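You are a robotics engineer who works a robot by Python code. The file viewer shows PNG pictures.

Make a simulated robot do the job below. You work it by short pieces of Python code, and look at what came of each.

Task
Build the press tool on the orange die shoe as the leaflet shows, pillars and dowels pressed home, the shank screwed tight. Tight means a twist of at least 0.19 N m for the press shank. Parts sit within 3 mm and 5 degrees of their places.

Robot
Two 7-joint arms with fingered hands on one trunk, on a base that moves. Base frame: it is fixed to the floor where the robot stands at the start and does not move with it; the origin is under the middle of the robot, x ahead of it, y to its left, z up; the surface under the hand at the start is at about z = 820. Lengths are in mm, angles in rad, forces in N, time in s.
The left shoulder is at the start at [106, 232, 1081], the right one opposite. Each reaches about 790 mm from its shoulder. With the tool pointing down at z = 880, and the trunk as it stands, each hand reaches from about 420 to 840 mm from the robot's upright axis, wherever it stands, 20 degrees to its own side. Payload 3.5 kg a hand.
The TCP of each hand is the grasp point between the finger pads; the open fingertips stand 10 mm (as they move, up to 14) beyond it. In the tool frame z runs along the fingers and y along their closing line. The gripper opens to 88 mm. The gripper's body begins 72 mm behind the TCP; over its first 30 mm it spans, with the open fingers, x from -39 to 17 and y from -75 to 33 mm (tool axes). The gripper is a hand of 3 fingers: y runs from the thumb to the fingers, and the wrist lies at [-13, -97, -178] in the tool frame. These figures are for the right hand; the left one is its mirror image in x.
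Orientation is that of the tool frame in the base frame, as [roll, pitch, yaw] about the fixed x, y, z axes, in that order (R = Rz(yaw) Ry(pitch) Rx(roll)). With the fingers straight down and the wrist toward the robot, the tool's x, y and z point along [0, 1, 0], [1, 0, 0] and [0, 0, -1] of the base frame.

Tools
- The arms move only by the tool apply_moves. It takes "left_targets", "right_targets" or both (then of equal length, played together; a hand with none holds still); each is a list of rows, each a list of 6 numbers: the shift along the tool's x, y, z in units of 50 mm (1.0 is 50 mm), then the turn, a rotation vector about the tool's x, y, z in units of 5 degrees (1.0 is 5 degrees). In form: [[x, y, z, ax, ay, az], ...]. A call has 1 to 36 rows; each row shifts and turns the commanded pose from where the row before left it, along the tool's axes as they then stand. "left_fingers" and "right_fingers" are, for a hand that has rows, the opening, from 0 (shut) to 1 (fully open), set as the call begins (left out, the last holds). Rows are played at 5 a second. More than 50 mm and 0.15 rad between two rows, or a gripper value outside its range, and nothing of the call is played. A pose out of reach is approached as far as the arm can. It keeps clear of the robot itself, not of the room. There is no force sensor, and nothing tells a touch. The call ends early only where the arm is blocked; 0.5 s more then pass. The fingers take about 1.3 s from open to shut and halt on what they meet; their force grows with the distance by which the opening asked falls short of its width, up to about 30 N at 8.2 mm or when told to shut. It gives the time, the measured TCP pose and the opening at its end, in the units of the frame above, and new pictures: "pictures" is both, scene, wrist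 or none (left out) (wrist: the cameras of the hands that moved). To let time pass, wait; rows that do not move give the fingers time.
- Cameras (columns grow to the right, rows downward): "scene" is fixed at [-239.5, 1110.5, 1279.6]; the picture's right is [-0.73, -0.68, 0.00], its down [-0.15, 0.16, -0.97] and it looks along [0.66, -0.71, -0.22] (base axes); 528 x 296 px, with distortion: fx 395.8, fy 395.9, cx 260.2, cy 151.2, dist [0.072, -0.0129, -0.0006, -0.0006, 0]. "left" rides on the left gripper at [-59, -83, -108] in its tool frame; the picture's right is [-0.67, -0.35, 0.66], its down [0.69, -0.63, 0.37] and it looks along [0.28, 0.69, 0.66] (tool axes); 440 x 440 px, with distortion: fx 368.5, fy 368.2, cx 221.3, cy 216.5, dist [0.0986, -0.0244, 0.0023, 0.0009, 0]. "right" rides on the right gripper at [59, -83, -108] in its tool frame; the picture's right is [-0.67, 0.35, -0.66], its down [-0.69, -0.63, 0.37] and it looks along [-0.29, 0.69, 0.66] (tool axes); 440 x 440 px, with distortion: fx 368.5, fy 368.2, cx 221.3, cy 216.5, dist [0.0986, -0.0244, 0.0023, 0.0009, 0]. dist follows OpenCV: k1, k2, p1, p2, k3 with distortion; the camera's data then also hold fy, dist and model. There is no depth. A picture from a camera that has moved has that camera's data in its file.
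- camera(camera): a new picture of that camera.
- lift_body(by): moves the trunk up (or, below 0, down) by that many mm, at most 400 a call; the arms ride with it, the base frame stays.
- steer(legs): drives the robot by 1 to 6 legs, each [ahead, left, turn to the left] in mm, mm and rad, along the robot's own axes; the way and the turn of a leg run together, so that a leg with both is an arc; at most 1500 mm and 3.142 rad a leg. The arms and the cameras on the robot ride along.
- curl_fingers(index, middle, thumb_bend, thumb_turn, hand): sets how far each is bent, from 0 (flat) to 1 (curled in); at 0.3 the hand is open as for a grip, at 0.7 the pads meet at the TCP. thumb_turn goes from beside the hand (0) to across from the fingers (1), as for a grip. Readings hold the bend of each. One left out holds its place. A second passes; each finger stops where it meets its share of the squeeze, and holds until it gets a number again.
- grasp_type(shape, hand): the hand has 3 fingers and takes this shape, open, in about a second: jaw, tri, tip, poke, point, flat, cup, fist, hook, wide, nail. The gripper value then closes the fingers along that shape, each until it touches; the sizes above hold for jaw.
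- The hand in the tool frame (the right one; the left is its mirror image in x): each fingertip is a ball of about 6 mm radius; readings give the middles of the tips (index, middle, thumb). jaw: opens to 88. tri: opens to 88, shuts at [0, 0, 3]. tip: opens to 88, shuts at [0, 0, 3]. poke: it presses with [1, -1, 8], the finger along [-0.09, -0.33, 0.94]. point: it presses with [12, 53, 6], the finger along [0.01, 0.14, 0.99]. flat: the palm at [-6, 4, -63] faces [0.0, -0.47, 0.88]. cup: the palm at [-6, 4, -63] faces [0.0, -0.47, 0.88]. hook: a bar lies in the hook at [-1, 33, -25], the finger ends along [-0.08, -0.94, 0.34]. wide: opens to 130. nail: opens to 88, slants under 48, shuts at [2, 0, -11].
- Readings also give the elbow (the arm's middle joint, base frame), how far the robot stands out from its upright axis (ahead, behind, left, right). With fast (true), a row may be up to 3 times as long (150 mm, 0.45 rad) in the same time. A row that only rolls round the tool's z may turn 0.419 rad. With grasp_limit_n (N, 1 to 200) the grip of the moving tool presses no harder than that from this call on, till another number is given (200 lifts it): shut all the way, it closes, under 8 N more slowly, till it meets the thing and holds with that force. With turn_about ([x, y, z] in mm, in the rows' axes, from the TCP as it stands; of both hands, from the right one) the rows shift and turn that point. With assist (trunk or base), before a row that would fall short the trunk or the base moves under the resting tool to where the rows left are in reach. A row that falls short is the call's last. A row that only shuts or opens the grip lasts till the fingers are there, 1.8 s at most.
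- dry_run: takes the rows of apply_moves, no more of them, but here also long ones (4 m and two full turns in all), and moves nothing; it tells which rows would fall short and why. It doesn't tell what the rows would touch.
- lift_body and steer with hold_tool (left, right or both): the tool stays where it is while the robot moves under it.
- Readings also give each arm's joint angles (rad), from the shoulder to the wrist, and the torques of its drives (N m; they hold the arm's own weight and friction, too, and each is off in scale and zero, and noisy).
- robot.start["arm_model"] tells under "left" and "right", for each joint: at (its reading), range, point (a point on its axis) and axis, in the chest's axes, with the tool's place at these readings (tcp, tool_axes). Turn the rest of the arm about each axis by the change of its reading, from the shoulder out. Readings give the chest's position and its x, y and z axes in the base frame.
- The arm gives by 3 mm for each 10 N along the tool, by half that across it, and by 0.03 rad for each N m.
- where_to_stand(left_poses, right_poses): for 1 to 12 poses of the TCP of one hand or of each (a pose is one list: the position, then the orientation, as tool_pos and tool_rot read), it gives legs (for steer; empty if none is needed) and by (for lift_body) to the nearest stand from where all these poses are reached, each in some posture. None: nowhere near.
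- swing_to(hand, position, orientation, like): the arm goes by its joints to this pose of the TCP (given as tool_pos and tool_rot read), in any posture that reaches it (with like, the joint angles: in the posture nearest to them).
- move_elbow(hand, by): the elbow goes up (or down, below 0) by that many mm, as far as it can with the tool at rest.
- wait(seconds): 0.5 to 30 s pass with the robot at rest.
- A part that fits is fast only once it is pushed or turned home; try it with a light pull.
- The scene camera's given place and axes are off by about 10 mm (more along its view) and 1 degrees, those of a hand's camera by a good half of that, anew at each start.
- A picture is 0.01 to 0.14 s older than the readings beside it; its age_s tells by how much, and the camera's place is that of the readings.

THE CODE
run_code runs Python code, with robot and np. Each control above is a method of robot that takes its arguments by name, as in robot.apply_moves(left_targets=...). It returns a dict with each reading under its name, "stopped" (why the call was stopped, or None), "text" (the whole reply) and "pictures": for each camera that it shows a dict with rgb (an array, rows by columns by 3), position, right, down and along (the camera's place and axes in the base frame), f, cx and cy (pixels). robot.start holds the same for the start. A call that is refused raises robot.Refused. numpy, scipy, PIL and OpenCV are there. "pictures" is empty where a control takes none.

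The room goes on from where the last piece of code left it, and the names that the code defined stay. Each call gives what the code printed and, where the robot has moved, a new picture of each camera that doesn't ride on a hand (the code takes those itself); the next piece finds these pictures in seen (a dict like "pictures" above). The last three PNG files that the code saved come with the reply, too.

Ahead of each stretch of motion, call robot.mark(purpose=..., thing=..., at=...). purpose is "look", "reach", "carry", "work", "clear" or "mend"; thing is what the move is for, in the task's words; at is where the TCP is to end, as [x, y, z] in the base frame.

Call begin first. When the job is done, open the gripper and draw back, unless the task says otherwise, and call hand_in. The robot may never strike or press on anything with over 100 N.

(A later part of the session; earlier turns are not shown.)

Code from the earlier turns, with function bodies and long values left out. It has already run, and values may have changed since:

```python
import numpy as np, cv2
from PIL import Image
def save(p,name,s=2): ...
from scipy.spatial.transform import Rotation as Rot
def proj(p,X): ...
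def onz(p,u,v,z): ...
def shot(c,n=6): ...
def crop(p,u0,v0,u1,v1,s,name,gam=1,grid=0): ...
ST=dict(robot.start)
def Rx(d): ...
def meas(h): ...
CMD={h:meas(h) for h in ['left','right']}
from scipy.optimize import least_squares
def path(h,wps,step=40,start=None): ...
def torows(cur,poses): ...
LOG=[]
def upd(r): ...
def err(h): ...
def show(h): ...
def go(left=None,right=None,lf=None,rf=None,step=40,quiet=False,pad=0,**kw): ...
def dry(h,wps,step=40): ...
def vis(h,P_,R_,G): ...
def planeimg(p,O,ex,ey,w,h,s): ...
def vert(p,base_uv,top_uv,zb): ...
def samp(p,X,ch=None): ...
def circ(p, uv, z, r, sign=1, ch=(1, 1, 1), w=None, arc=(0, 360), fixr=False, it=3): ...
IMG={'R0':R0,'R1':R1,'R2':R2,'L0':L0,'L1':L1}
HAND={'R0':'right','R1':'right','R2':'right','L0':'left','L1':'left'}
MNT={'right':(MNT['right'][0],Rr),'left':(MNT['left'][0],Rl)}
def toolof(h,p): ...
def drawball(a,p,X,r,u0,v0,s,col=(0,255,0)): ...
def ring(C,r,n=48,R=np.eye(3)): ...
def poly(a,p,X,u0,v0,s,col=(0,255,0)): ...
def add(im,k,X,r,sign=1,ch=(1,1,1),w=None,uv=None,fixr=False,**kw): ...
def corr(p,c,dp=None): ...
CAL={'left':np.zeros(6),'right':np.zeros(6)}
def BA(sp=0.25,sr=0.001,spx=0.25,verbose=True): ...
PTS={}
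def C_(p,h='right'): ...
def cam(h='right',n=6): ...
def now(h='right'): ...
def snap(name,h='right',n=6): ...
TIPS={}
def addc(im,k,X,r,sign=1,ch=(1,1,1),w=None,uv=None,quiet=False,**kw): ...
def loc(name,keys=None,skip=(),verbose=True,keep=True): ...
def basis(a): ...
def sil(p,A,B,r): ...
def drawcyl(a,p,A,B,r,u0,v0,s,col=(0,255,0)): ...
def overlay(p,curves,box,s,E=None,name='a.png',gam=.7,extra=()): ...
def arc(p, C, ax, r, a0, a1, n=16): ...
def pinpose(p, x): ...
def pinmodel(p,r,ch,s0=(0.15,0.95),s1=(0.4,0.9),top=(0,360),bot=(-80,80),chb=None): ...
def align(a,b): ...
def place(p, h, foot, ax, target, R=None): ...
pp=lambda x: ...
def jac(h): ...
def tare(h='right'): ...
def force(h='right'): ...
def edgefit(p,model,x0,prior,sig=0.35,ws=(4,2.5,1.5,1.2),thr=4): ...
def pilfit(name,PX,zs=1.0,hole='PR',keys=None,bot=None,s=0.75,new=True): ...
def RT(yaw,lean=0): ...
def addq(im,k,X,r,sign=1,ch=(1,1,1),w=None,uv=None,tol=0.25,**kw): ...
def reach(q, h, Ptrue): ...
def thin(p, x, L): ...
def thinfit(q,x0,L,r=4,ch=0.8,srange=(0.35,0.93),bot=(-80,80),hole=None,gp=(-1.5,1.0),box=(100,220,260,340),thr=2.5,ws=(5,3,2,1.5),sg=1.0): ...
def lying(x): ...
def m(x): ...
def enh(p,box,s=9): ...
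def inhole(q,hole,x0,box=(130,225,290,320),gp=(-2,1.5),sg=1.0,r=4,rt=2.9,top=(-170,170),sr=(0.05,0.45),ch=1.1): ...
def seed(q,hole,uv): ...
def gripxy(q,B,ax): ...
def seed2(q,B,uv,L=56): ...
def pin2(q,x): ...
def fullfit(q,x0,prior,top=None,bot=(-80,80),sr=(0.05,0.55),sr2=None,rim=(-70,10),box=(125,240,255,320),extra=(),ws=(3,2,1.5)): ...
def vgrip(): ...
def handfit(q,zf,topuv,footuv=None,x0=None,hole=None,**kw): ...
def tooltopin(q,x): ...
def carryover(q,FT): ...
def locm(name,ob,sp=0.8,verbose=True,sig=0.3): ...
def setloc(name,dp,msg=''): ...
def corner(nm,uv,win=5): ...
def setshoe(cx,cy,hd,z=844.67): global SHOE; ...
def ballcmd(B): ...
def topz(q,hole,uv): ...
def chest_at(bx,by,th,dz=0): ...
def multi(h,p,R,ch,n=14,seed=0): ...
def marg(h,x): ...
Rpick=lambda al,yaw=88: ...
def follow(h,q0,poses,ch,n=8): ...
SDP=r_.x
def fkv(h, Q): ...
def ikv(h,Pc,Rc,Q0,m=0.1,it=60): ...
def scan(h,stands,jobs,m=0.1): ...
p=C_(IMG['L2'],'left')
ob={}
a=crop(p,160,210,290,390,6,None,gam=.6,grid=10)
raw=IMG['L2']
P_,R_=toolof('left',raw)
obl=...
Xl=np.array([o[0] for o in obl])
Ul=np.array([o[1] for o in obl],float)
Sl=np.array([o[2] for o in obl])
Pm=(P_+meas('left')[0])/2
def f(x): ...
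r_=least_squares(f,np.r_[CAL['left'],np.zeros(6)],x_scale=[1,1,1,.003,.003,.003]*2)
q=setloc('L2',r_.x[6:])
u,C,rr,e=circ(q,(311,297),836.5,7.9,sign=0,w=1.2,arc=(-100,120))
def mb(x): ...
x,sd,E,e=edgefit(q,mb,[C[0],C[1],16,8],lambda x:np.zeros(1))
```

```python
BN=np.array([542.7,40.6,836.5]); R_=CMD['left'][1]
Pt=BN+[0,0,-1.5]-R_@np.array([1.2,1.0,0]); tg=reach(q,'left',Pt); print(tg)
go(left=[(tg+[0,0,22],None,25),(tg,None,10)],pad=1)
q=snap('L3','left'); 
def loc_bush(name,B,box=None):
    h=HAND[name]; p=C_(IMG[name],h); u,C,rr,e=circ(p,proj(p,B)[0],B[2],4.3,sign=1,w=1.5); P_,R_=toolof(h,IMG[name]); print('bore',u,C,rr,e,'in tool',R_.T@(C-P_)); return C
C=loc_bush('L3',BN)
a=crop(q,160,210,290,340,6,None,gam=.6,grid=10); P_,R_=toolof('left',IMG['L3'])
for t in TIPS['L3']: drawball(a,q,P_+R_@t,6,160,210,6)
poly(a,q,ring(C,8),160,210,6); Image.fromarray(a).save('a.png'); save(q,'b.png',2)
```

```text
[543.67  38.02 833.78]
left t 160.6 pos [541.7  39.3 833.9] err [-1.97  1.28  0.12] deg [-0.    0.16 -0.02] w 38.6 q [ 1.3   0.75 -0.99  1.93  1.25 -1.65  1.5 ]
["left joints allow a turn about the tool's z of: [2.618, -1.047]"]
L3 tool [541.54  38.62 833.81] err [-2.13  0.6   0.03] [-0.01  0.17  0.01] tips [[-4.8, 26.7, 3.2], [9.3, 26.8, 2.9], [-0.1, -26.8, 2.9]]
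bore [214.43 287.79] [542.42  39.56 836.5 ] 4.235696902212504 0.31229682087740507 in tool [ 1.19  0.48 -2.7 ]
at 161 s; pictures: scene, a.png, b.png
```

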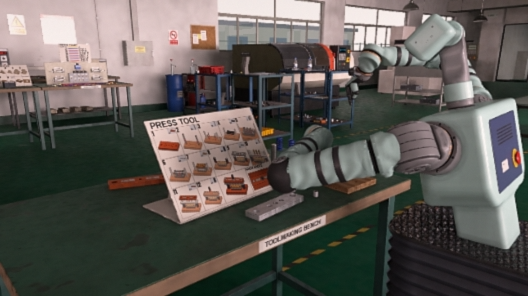

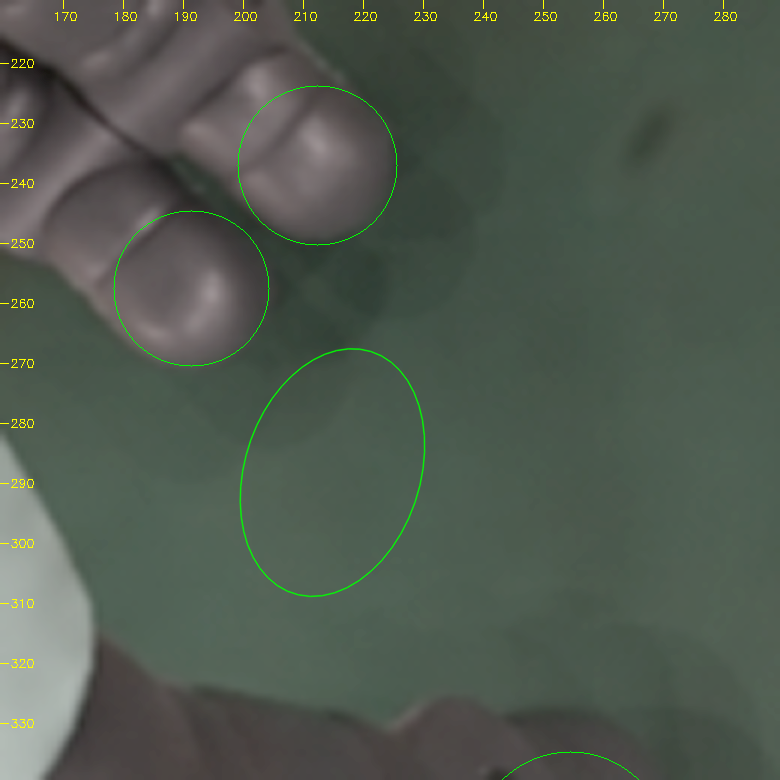

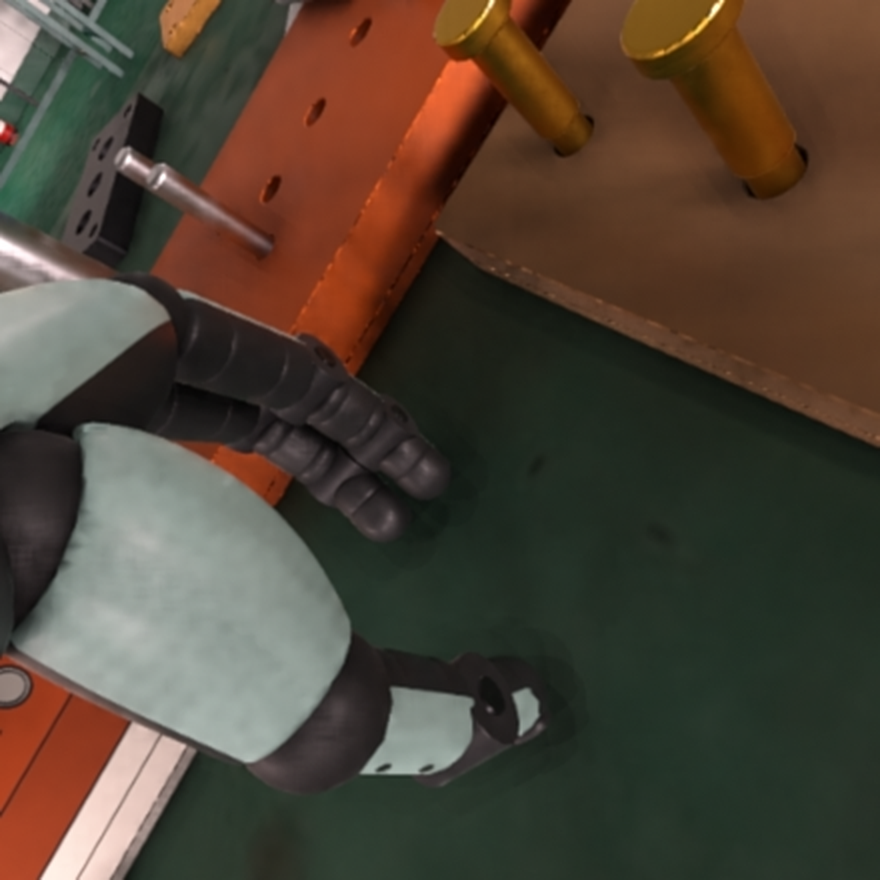

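```python
s=shot('scene',10); IMG['S2']=s; sc=corr(s,np.zeros(6),SDP)
crop(s,240,130,400,230,8,'a.png',gam=.7,grid=10)
qr=snap('R89'); save(qr,'b.png',2)
print(LOG[-1])
```

```text
R89 tool [ 559.08 -280.74 1080.66] err [-0.92 -0.74  0.66] [-0.17  0.16 -0.09] tips [[2.0, 0.2, 2.3], [-8.0, -3.7, -39.0], [5.6, -3.2, -33.7]]
t: 160.6
left_tool_pos: [541.7, 39.3, 833.9]
left_tool_rot: [-3.139, 0.001, 1.204]
left_gripper_width: 38.6
left_shape: jaw
left_bend: [0.52, 0.52, 0.54, 1.0]
left_fingertips: [[-4.8, 26.7, 3.2], [9.3, 26.8, 2.9], [-0.1, -26.8, 2.9]]
left_joint angles: [1.299, 0.747, -0.991, 1.929, 1.248, -1.649, 1.496]
left_joint torques: [11.16, 3.4, 5.96, 1.98, -0.34, 0.16, -0.06]
left_elbow: [366.4, 357.8, 975.9]
right_tool_pos: [557.8, -281.1, 1083.0]
right_tool_rot: [3.14, 0.002, 1.045]
right_gripper_width: 0.0
right_shape: poke
right_bend: [0.72, 0.93, 1.0, 1.0]
right_fingertips: [[2.0, 0.2, 2.3], [-8.0, -3.7, -39.0], [5.6, -3.2, -33.7]]
right_joint angles: [2.44, 1.4, -1.824, 1.845, -2.197, 1.758, -2.279]
right_joint torques: [12.69, -1.35, 5.11, -2.48, -0.25, -0.19, 0.04]
right_elbow: [258.1, -438.6, 1241.2]
left joints allow a turn about the tool's z of: [2.618, -1.047]
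trunk travel left (down, up): [-150.0, 305.0]
robot x, y, heading: [4.9, 0.4, -0.001]
stands out: [599.0, 234.0, 421.0, 516.0]
chest position: [48.6, -0.5, 1066.7]
chest axes: [[0.9692, 0.0001, -0.2464], [0.0, 1.0, 0.0005], [0.2464, -0.0005, 0.9692]]
at 161 s; pictures: a.png, b.png
```

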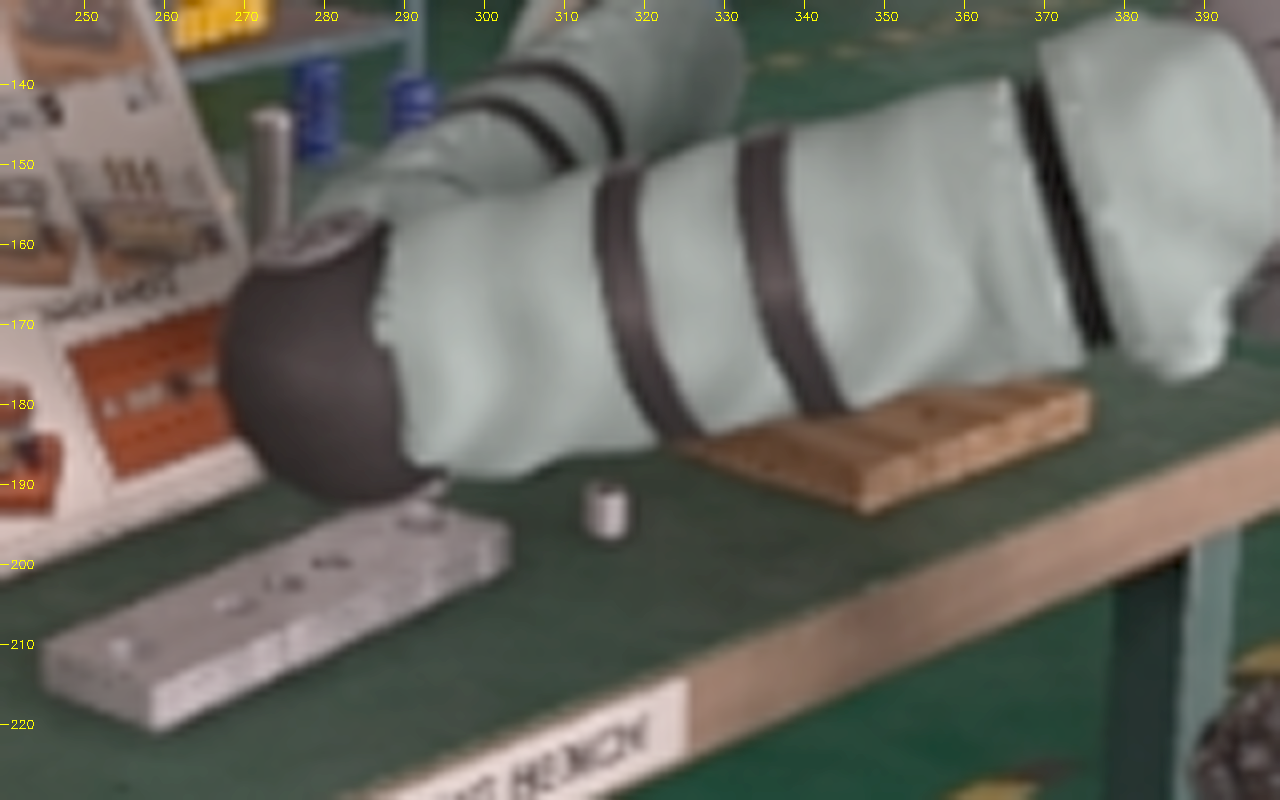

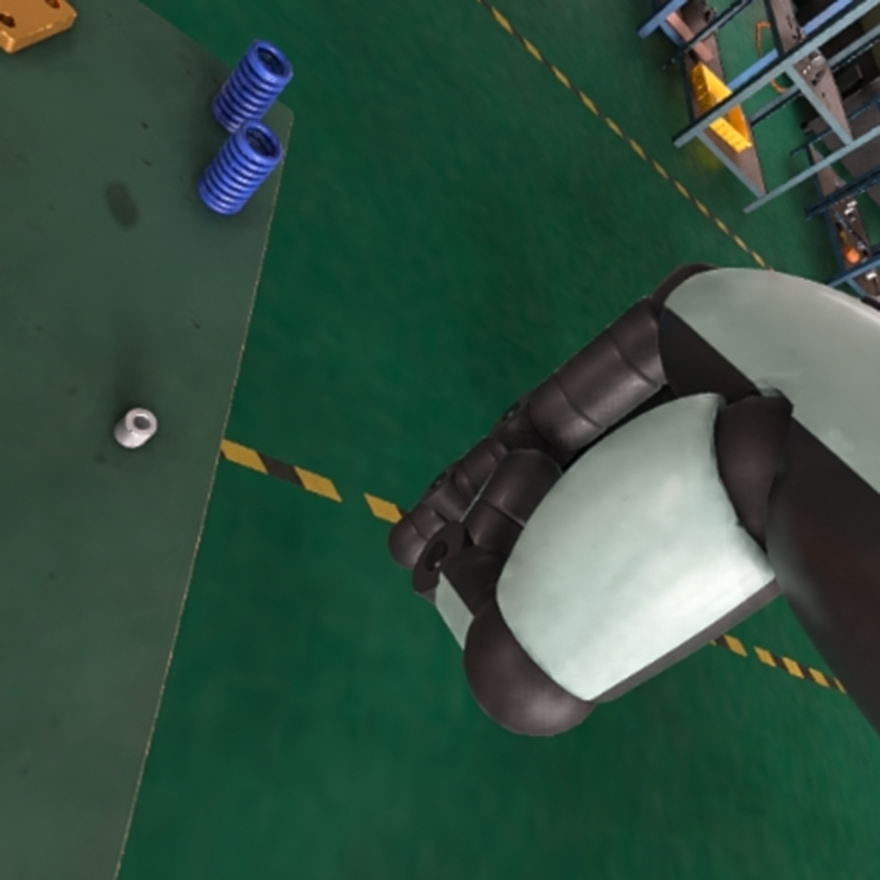

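```python
B2=onz(sc,315.4,193.3,828.5); print(B2, 'old by scene',onz(sc,303,184.7,828.5))
B2=B2+(BN-onz(sc,303,184.7,828.5))*[1,1,0]; print(B2)
robot.mark(purpose='mend',thing='bush (near)',at=[B2[0],B2[1],835])
p0=CMD['left'][0].copy()
go(left=[(p0+[0,0,32],None,16),([B2[0]+3,B2[1]-2,878],None,25)],pad=1)
q=snap('L4','left'); save(q,'a.png',2)
```

```text
[457.22  87.17 828.5 ] old by scene [538.66  45.89 828.5 ]
[461.26  81.88 828.5 ]
left t 162.4 pos [461.6  81.8 879.6] err [-2.66  1.92  1.6 ] deg [-0.04  0.05 -0.02] w 38.6 q [ 1.31  0.96 -0.94  2.32  1.44 -1.83  1.75]
["left joints allow a turn about the tool's z of: [2.443, -0.873]"]
L4 tool [462.59  81.88 878.23] err [-1.67  2.    0.23] [ 0.01 -0.07  0.02] tips [[-4.8, 26.7, 3.2], [9.3, 26.8, 2.9], [-0.1, -26.8, 2.9]]
at 162 s; pictures: scene, a.png
```

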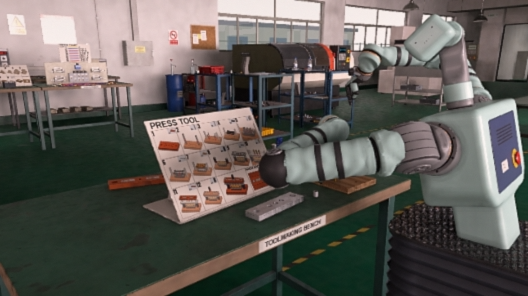

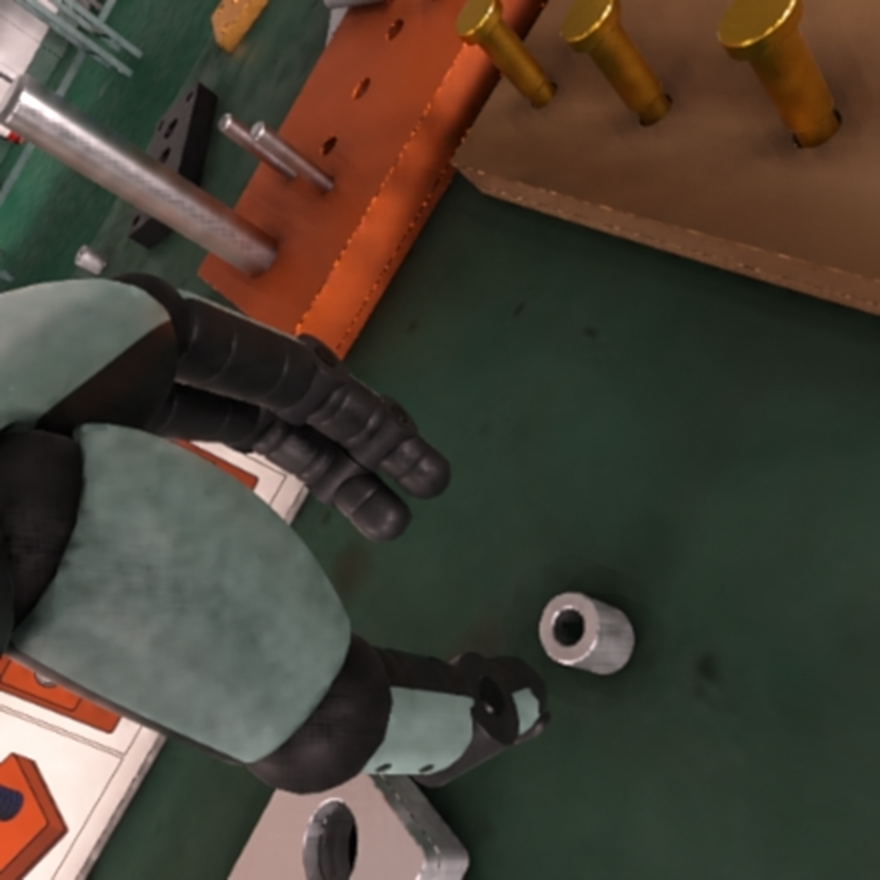

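```python
q=loc('L4',keys=['SL','SM','SR'])
def fitbush(q,uv,z0=820.5,H=16.3,show=True,name='a.png'):
    C=onz(q,*uv,z0+H); up=np.array([0,0,1.])
    def mb(x):
        B=np.array([x[0],x[1],z0]); T=B+[0,0,x[2]]
        return [arc(q,T-up*0.5,up,x[3],100,260,20),arc(q,B+up*0.5,up,x[3],-75,75,20)]+[B+o+np.linspace(.25,.75,5)[:,None]*(T-B) for o in sil(q,B,T,x[3])]
    x,sd,E,e=edgefit(q,mb,[C[0],C[1],H,8],lambda x:np.r_[(x[2]-H)/0.5,(x[3]-8)/0.1]); print('bush',x,sd.round(2),round(e,2))
    u,v=int(uv[0]),int(uv[1])
    if show: overlay(q,mb(x),(max(u-45,0),max(v-45,0),u+45,v+45),8,E,name=name)
    return np.array([x[0],x[1],z0+x[2]])
BN=fitbush(q,(284.5,314))
R_=CMD['left'][1]; Pt=BN+[0,0,-1.5]-R_@np.array([1.2,1.0,0]); tg=reach(q,'left',Pt); print(tg)
go(left=[(tg+[0,0,22],None,20),(tg,None,10)],pad=1)
q=snap('L5','left'); C=loc_bush('L5',BN)
a=crop(q,160,210,290,360,6,None,gam=.6,grid=10); P_,R_=toolof('left',IMG['L5'])
for t in TIPS['L5']: drawball(a,q,P_+R_@t,6,160,210,6)
poly(a,q,ring(C,8),160,210,6); Image.fromarray(a).save('b.png')
```

```text
L4 loc ['SL', 'SR'] rms 0.12 dp [ 0.13 -0.28 -0.55] [ 0.11  0.06 -0.06] P [462.64  81.7  877.63] P-cmd [-1.62  1.82 -0.37] [ 0.12 -0.01 -0.04]
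bush [460.21  82.    16.24   7.96] [0.08 0.04 0.18 0.04] 0.12
[460.47  79.41 835.61]
left t 163.8 pos [459.3  80.8 837. ] err [-1.17  1.39  1.39] deg [-0.    0.16 -0.02] w 38.6 q [ 1.2   0.93 -0.99  2.31  1.28 -1.77  1.72]
["left joints allow a turn about the tool's z of: [2.793, -0.698]"]
L5 tool [457.64  81.28 836.57] err [-2.83  1.86  0.96] [-0.05  0.12 -0.02] tips [[-4.8, 26.7, 3.2], [9.3, 26.8, 2.9], [-0.1, -26.8, 2.9]]
bore [217.39 288.8 ] [459.28  82.42 836.74] 4.1863863482529675 0.08530538530337184 in tool [ 1.65  1.12 -0.17]
at 164 s; pictures: scene, a.png, b.png
```

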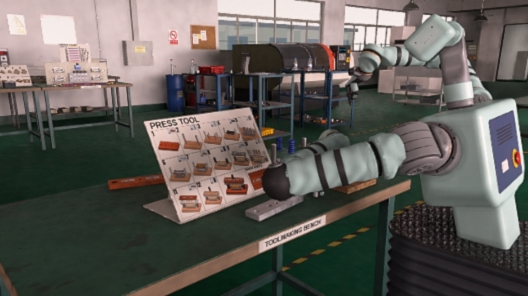

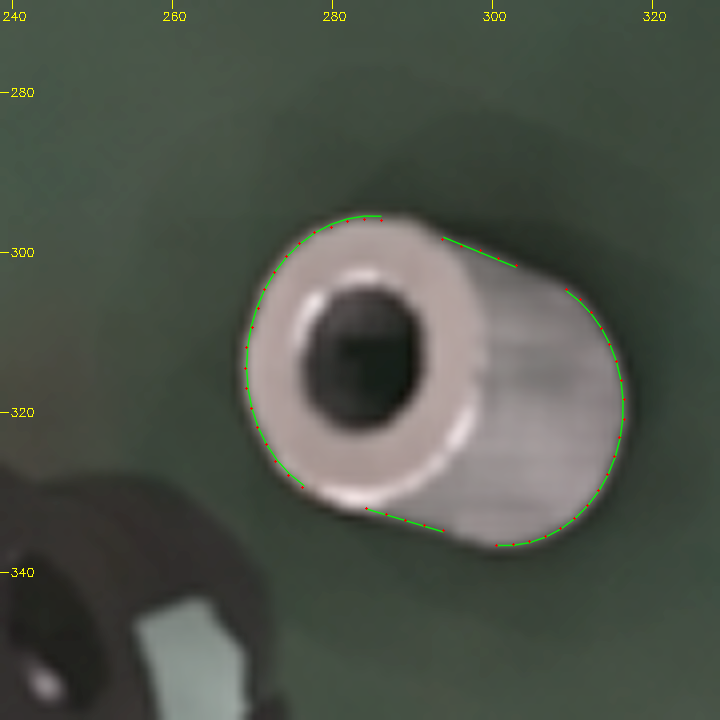

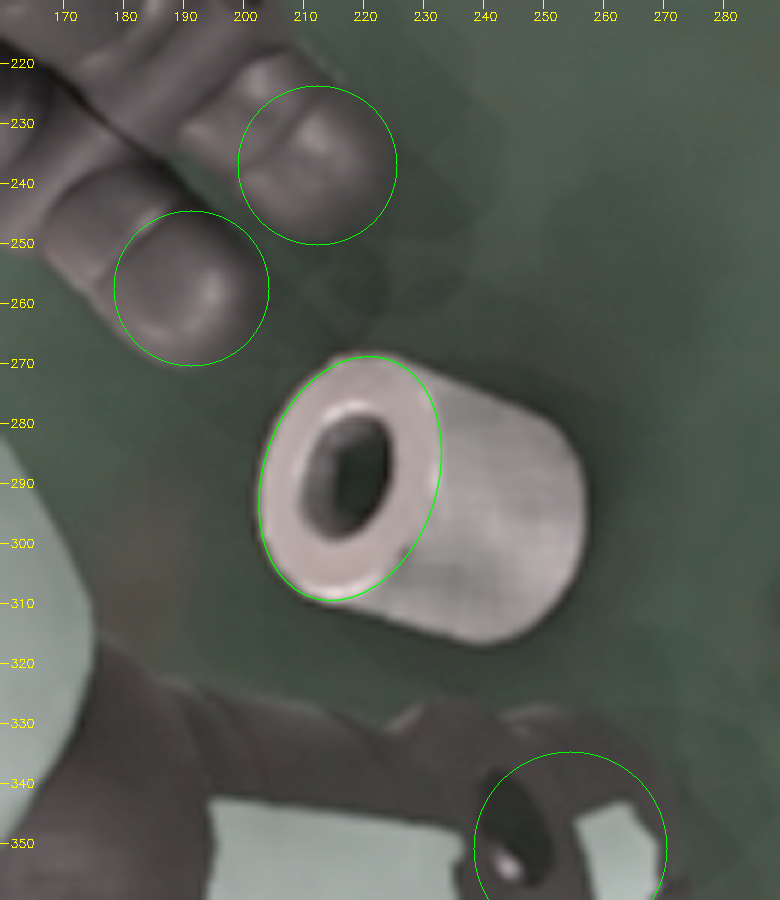

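```python
p0=CMD['left'][0].copy()
go(left=[(p0+[0,0,-1.8],None,5)],lf=0.0,grasp_limit_n=10,pad=6)
q=snap('L6','left'); crop(q,160,210,290,360,6,'a.png',gam=.6,grid=10); print(ST['left_gripper_width'],ST['left_bend'])
```

```text
left t 165.7 pos [459.   80.8 834.8] err [-1.47  1.39  0.99] deg [-0.04  0.05 -0.02] w 11.4 q [ 1.2   0.93 -0.99  2.31  1.28 -1.77  1.72]
["left joints allow a turn about the tool's z of: [2.793, -0.698]"]
L6 tool [456.42  80.3  834.68] err [-4.05  0.88  0.87] [ 0.01  0.13 -0.03] tips [[-5.4, 8.8, 2.3], [9.0, 11.9, 3.7], [-0.6, -10.3, 2.7]]
11.4 [0.68, 0.64, 0.65, 1.0]
at 166 s; pictures: scene, a.png
```

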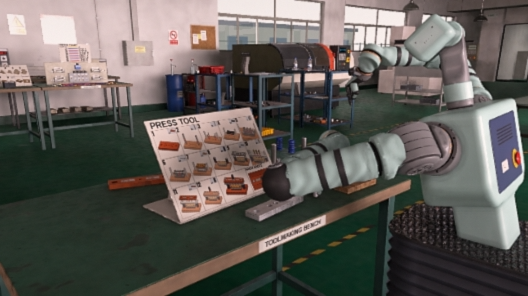

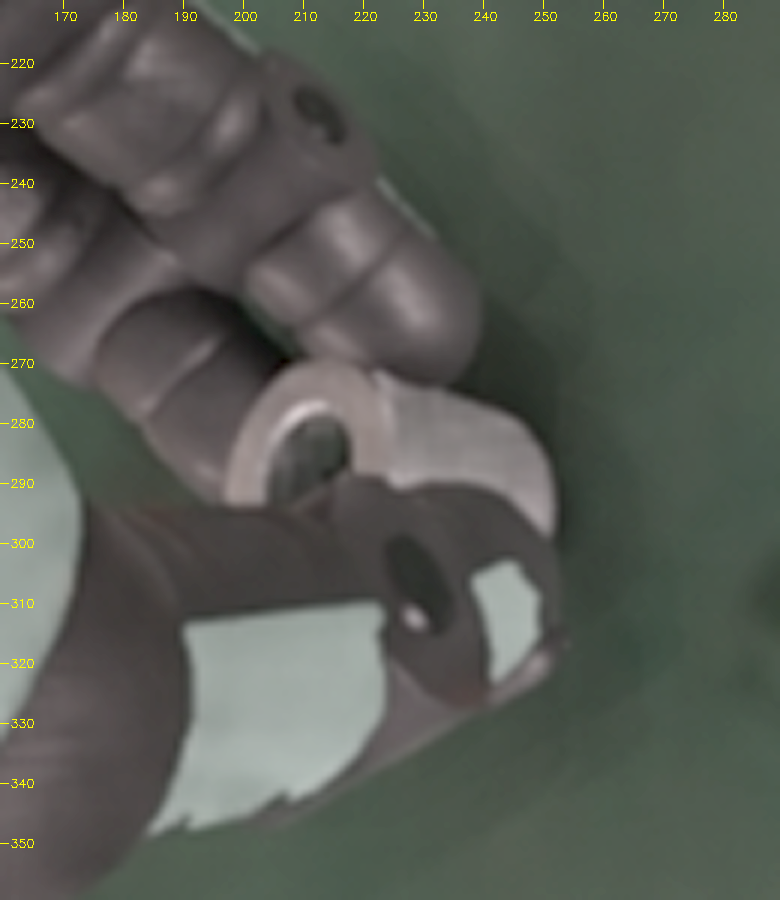

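```python
def toolcam(name):  # picture with its camera in the tool frame
    h=HAND[name]; p=dict(C_(IMG[name],h)); P_,R_=toolof(h,IMG[name])
    p['position']=R_.T@(p['position']-P_)
    for k in ('right','down','along'): p[k]=R_.T@p[k]
    return p
def ringax(C,ax,r,a0=0,a1=360,n=40,ref=np.array([1.,0,0])):
    ax=np.array(ax,float)/np.linalg.norm(ax); e1=ref-ax*(ref@ax); e1/=np.linalg.norm(e1); e2=np.cross(ax,e1); an=np.radians(np.linspace(a0,a1,n))
    return C+r*(np.cos(an)[:,None]*e1+np.sin(an)[:,None]*e2)
def heldbush(name,x0,zprior=None,name_out='a.png',top=(-10,170),bore=(10,190),bot=(130,200)):
    p=toolcam(name); sg=1 if HAND[name]=='left' else -1
    def A(a): return (a[0],a[1]) if sg==1 else (180-a[1],180-a[0])
    def m(x):
        T=x[:3]; ax=np.array([x[3],x[4],1.]); ax/=np.linalg.norm(ax); B=T+ax*16.2
        ss=sil(p,B,T,8); o=ss[0] if ss[0][1]>ss[1][1] else ss[1]
        return [ringax(T+ax*0.4,ax,8,*A(top),24),ringax(T,ax,4.2,*A(bore),16),T+o+np.linspace(.45,.85,6)[:,None]*(B-T),ringax(B-ax*0.5,ax,8,*A(bot),12)]
    x,sd,E,e=edgefit(p,m,x0,lambda x:np.r_[(x[2]-(zprior if zprior is not None else x0[2]))/(0.2 if zprior is not None else 1.0),x[3:]/0.05],thr=3,ws=(3,2,1.5)); print('held bush top(tool)',x[:3],'tilt',np.degrees(x[3:]),'sd',sd.round(2),round(e,2))
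    overlay(p,m(x),(170,235,280,345),7,E,name=name_out); return x
xb6=heldbush('L6',[1.8,0.5,-2.1,0,0],zprior=-2.1,top=(10,110),bore=(20,150),bot=(140,200))
robot.mark(purpose='carry',thing='bush (near)',at=[480,230,1070])
p0=CMD['left'][0].copy()
go(left=[(p0+[0,0,25],None,12),([470,130,960],None,40),([480,230,1070],None,45)],pad=0)
q=snap('L7','left'); xb7=heldbush('L7',xb6,top=(10,110),bore=(20,150),bot=(140,200),name_out='b.png')
```

```text
held bush top(tool) [ 2.88  1.38 -2.22] tilt [-0.01  3.38] sd [0.16 0.19 0.19 0.01 0.01] 0.14
left t 168.9 pos [ 478.1  232.5 1072.5] err [-1.9  2.5  2.5] deg [-0.04  0.05 -0.02] w 8.2 q [ 1.45  1.51 -0.54  2.12  2.15 -1.76  1.21]
["left joints allow a turn about the tool's z of: [1.222, -1.92]"]
L7 tool [ 476.44  233.3  1070.62] err [-3.56  3.3   0.62] [0.04 0.11 0.01] tips [[-4.5, 6.3, 2.0], [9.0, 11.9, 3.7], [-1.2, -8.4, 2.0]]
held bush top(tool) [ 1.45  2.1  -2.57] tilt [ 2.09 -3.  ] sd [0.42 0.58 0.62 0.02 0.02] 0.57
at 169 s; pictures: scene, a.png, b.png
```

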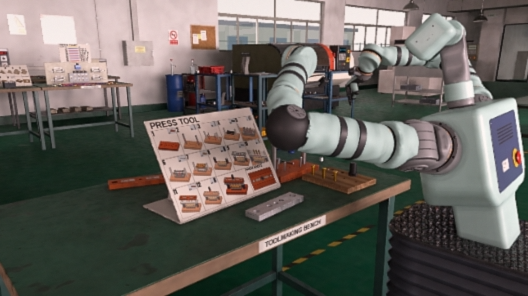

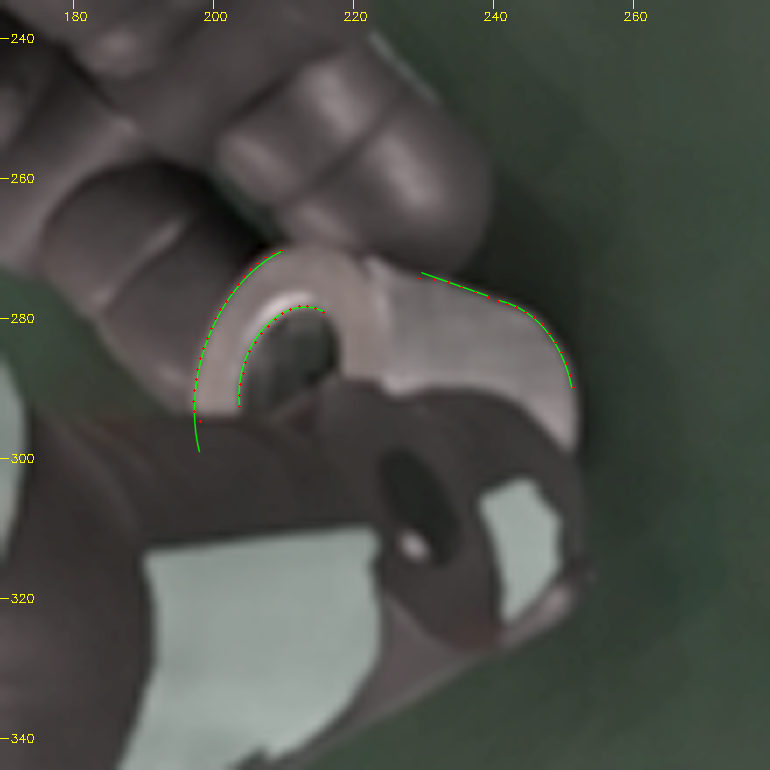

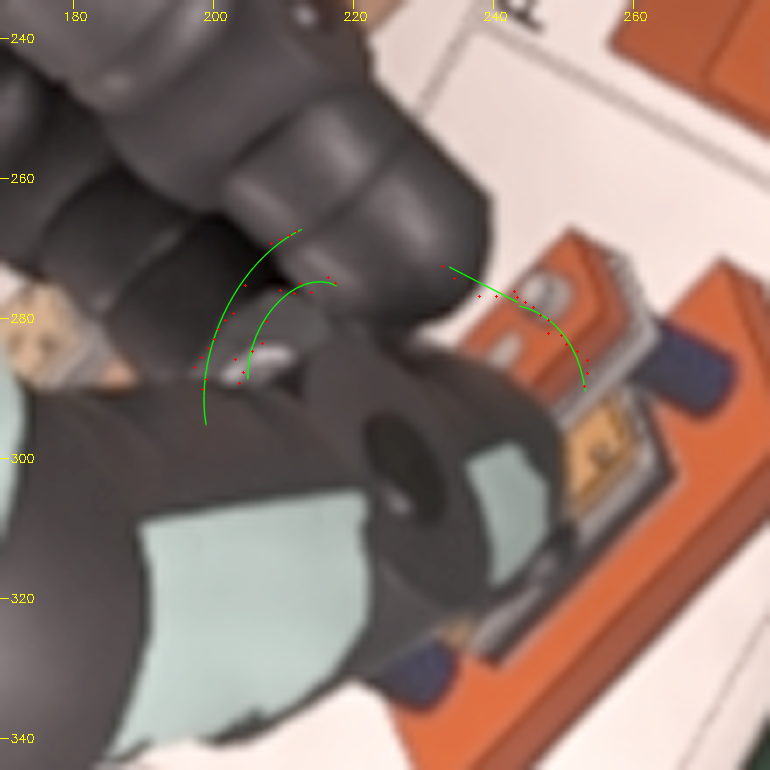

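```python
q=snap('L8','left',3); a=crop(IMG['L7'],160,240,280,360,5,None,gam=.5,grid=10); b=crop(IMG['L8'],160,240,280,360,5,None,gam=.5,grid=10); Image.fromarray(np.hstack([a,b])).save('a.png')
s=shot('scene',4); crop(s,240,110,340,230,8,'b.png',gam=.7,grid=10); print(proj(sc,meas('left')[0]))
print(ST['left_bend'])
```

```text
L8 tool [ 476.44  233.3  1070.62] err [-3.56  3.3   0.62] [0.04 0.11 0.01] tips [[-4.5, 6.3, 2.0], [9.0, 11.9, 3.7], [-1.2, -8.4, 2.0]]
[[283.64 124.74]]
[0.7, 0.65, 0.67, 1.0]
at 169 s; pictures: a.png, b.png
```

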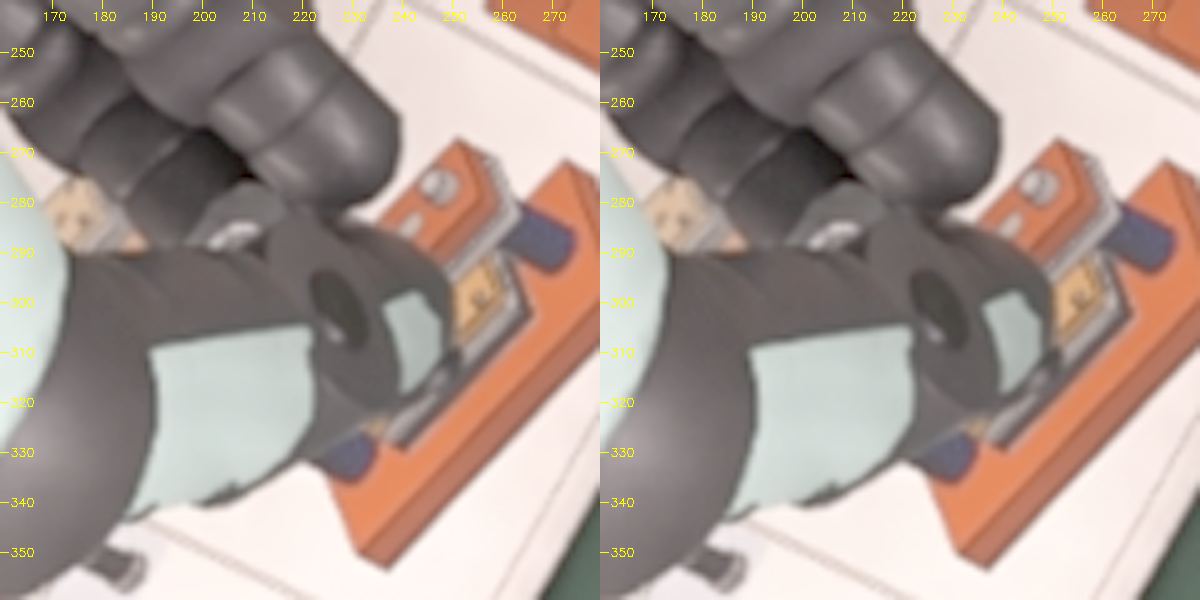

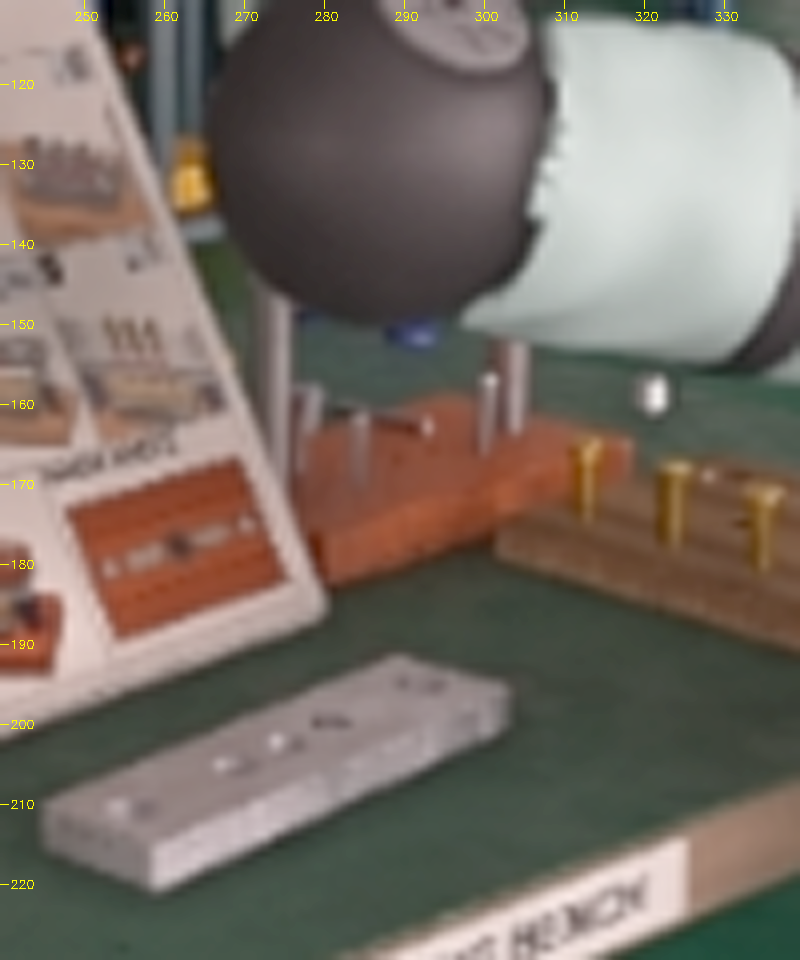

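```python
robot.mark(purpose='mend',thing='bush (near)',at=[470,75,835])
go(left=[([475,110,950],None,48),([472,75,858],None,45),([472,75,835.5],None,12)],grasp_limit_n=4,pad=0)
q=snap('L9','left'); crop(q,160,230,290,360,6,'a.png',gam=.6,grid=10); print(ST['left_gripper_width'],ST['left_bend'])
```

```text
left t 171.9 pos [470.   76.1 835.4] err [-2.   1.1 -0.1] deg [-0.04  0.05 -0.02] w 8.2 q [ 1.22  0.91 -0.99  2.26  1.28 -1.75  1.69]
["left joints allow a turn about the tool's z of: [2.618, -0.698]"]
L9 tool [470.01  76.59 836.39] err [-1.99  1.59  0.89] [-0.01  0.18  0.05] tips [[-6.2, 6.3, 1.8], [8.9, 11.1, 3.1], [0.0, -9.7, 1.7]]
8.2 [0.7, 0.65, 0.67, 1.0]
at 172 s; pictures: scene, a.png
```

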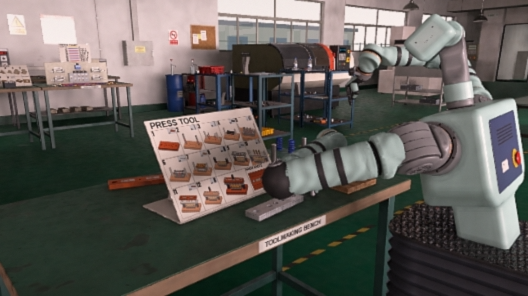

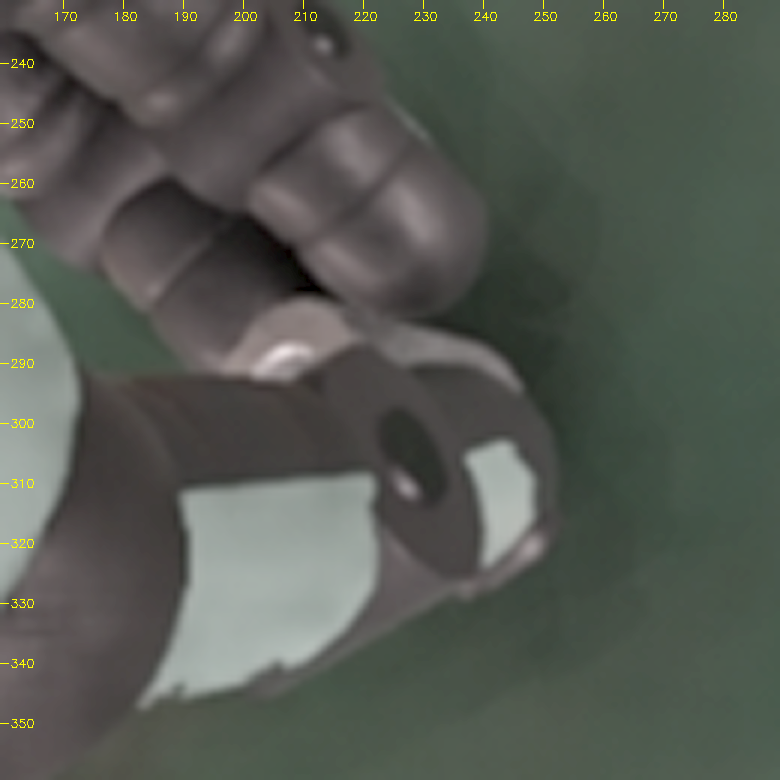

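```python
p0=CMD['left'][0].copy()
go(left=[(p0+[0,0,-1.6],None,5)],pad=0,quiet=True)
R_=CMD['left'][1]
go(left=[(CMD['left'][0],None),(CMD['left'][0],None)],lf=0.34,pad=2)
q=snap('L10','left'); P_,R_=toolof('left',IMG['L10'])
C=loc_bush('L10',P_*[1,1,0]+R_@np.array([6,-0.5,0])+[0,0,836.7])
a=crop(q,160,210,290,360,6,None,gam=.6,grid=10)
for t in TIPS['L10']: drawball(a,q,P_+R_@t,6,160,210,6)
poly(a,q,ring(C,8),160,210,6); Image.fromarray(a).save('b.png')
```

```text
["left joints allow a turn about the tool's z of: [2.618, -0.698]"]
left t 174.4 pos [469.1  76.9 835.8] err [-2.9  1.9  1.9] deg [-0.04  0.05 -0.02] w 29.6 q [ 1.22  0.91 -0.99  2.26  1.27 -1.75  1.68]
["left joints allow a turn about the tool's z of: [2.618, -0.698]"]
L10 tool [468.96  74.5  835.  ] err [-3.04 -0.5   1.1 ] [ 0.01  0.18 -0.08] tips [[-4.7, 21.3, 2.7], [9.2, 21.1, 2.9], [0.2, -21.6, 1.9]]
bore [207.32 299.54] [471.   81.1 836.7] 4.1903880216407074 0.06839537758350289 in tool [ 6.89 -0.48 -1.7 ]
at 174 s; pictures: scene, b.png
```

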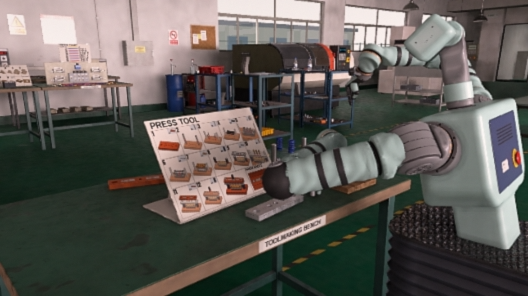

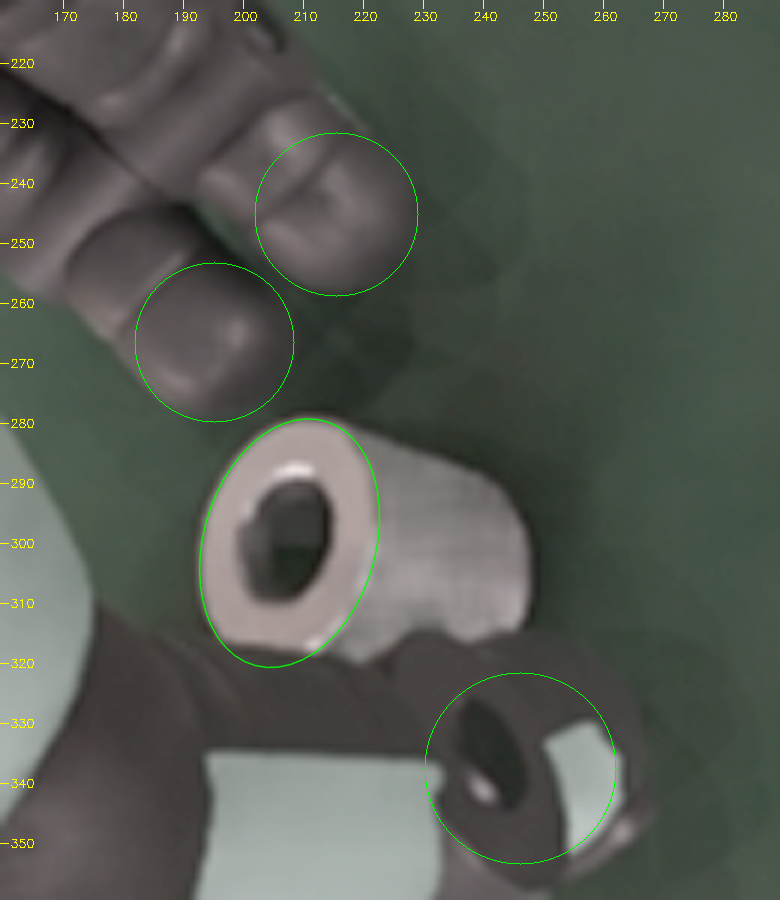

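```python
p0=CMD['left'][0].copy(); R_=CMD['left'][1]
go(left=[(p0+R_@np.array([6.89-0.7,-0.48-0.8,0.2]),None,4)],pad=0,quiet=True)
go(left=[(CMD['left'][0],None)],lf=0.115,grasp_limit_n=12,pad=3)
q=snap('L11','left'); print(ST['left_gripper_width'],ST['left_bend'])
xb=heldbush('L11',[1,1,-1.9,0,0],zprior=-1.9,top=(10,110),bore=(20,150),bot=(140,200))
```

```text
["left joints allow a turn about the tool's z of: [2.618, -0.873]"]
left t 177.4 pos [472.3  81.9 835.8] err [-0.72  0.66  2.1 ] deg [-0.04  0.05 -0.02] w 10.5 q [ 1.21  0.93 -0.99  2.26  1.27 -1.73  1.66]
["left joints allow a turn about the tool's z of: [2.618, -0.873]"]
L11 tool [471.26  81.66 834.73] err [-1.76  0.42  1.03] [ 0.03  0.11 -0.01] tips [[-4.7, 10.3, 3.7], [9.5, 10.0, 2.5], [0.1, -13.4, 2.9]]
10.5 [0.67, 0.66, 0.64, 1.0]
held bush top(tool) [ 1.06 -0.9  -2.06] tilt [2.16 4.87] sd [0.15 0.19 0.19 0.01 0.01] 0.17
at 177 s; pictures: scene, a.png
```

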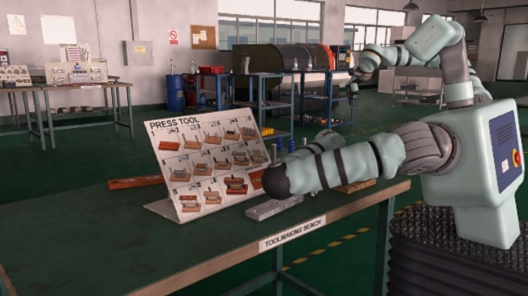

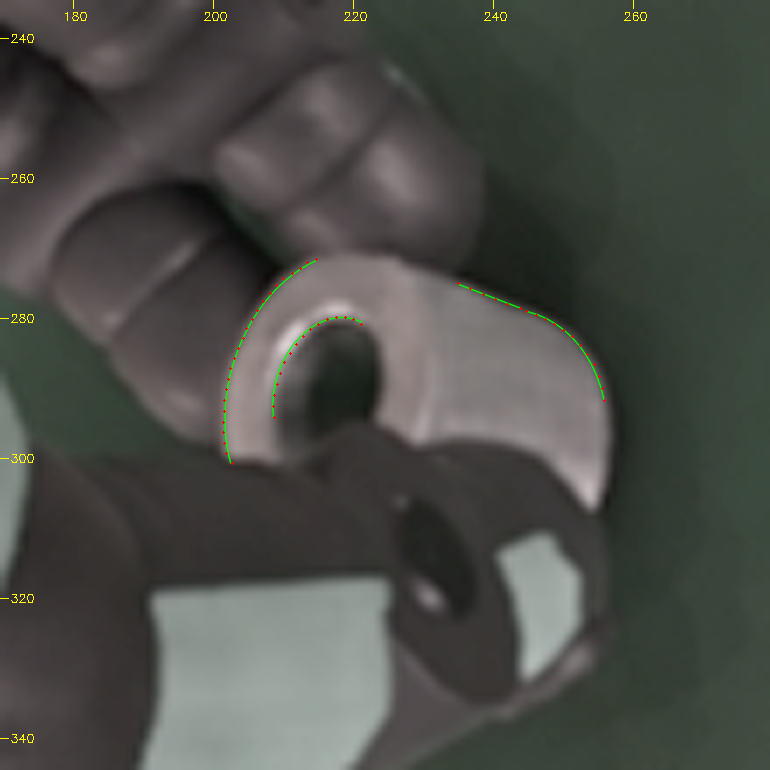

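```python
robot.mark(purpose='carry',thing='bush (near)',at=[480,230,1070])
p0=CMD['left'][0].copy()
go(left=[(p0+[0,0,6],None,6)],pad=0,quiet=True)
upd(robot.wait(seconds=2.5))
q=snap('L12','left'); print(ST['left_gripper_width'],ST['left_bend'])
xb=heldbush('L12',xb,zprior=-1.9,top=(10,110),bore=(20,150),bot=(140,200))
```

```text
["left joints allow a turn about the tool's z of: [2.618, -0.873]"]
L12 tool [469.46  82.94 839.38] err [-3.57  1.7  -0.32] [-0.08  0.17 -0.02] tips [[-4.7, 10.3, 3.7], [9.5, 10.0, 2.5], [0.2, -13.1, 2.4]]
10.9 [0.67, 0.66, 0.64, 1.0]
held bush top(tool) [ 1.28 -0.62 -2.04] tilt [2.43 3.44] sd [0.16 0.19 0.19 0.01 0.01] 0.14
at 181 s; pictures: scene, a.png
```

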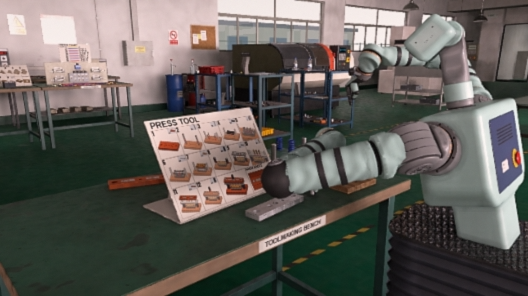

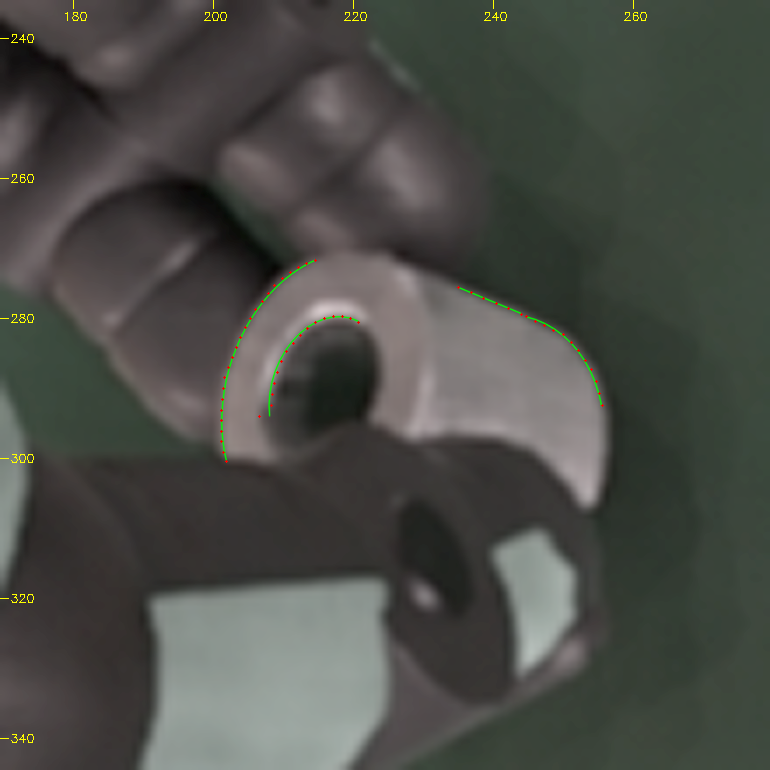

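```python
go(left=[([476,120,950],None,35),([490,190,1040],None,40)],pad=0)
q=snap('L13','left'); print(ST['left_gripper_width'],ST['left_bend'])
xb=heldbush('L13',xb,zprior=-1.9,top=(10,110),bore=(20,150),bot=(140,200)); print(ST['stands out'],ST['left_elbow'],ST['right_elbow'])
qr=C_(IMG['R89']); print('edge',[onz(qr,u/2,v/2,820.5)[:2].round() for u,v in [(292,112),(225,435),(118,878),(140,2)]],'bush',onz(qr,70.5,210.5,836.7),'springs',onz(qr,110,97,820.5),onz(qr,117,57,820.5))
```

```text
left t 183.1 pos [ 487.2  190.4 1041. ] err [-2.8  0.4  1. ] deg [-0.16 -0.1  -0.02] w 11.5 q [ 1.49  1.38 -0.65  2.16  2.02 -1.76  1.34]
["left joints allow a turn about the tool's z of: [1.396, -1.92]"]
L13 tool [ 487.11  191.2  1041.66] err [-2.89  1.2   1.66] [ 0.02  0.09 -0.03] tips [[-4.7, 10.3, 3.7], [8.6, 11.3, 3.0], [0.8, -11.3, 2.2]]
11.5 [0.67, 0.66, 0.64, 1.0]
held bush top(tool) [ 1.83 -0.01 -1.86] tilt [0.61 3.42] sd [0.17 0.2  0.19 0.01 0.01] 0.12
[595.0, 234.0, 546.0, 515.0] [280.9, 479.2, 1118.3] [254.4, -438.6, 1246.3]
edge [array([1001., -374.]), array([ 711., -348.]), array([ 494., -327.]), array([1013., -257.])] bush [ 696.05 -295.76  836.7 ] springs [ 885.79 -326.66  820.5 ] [ 963.59 -329.61  820.5 ]
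at 183 s; pictures: scene, a.png
```

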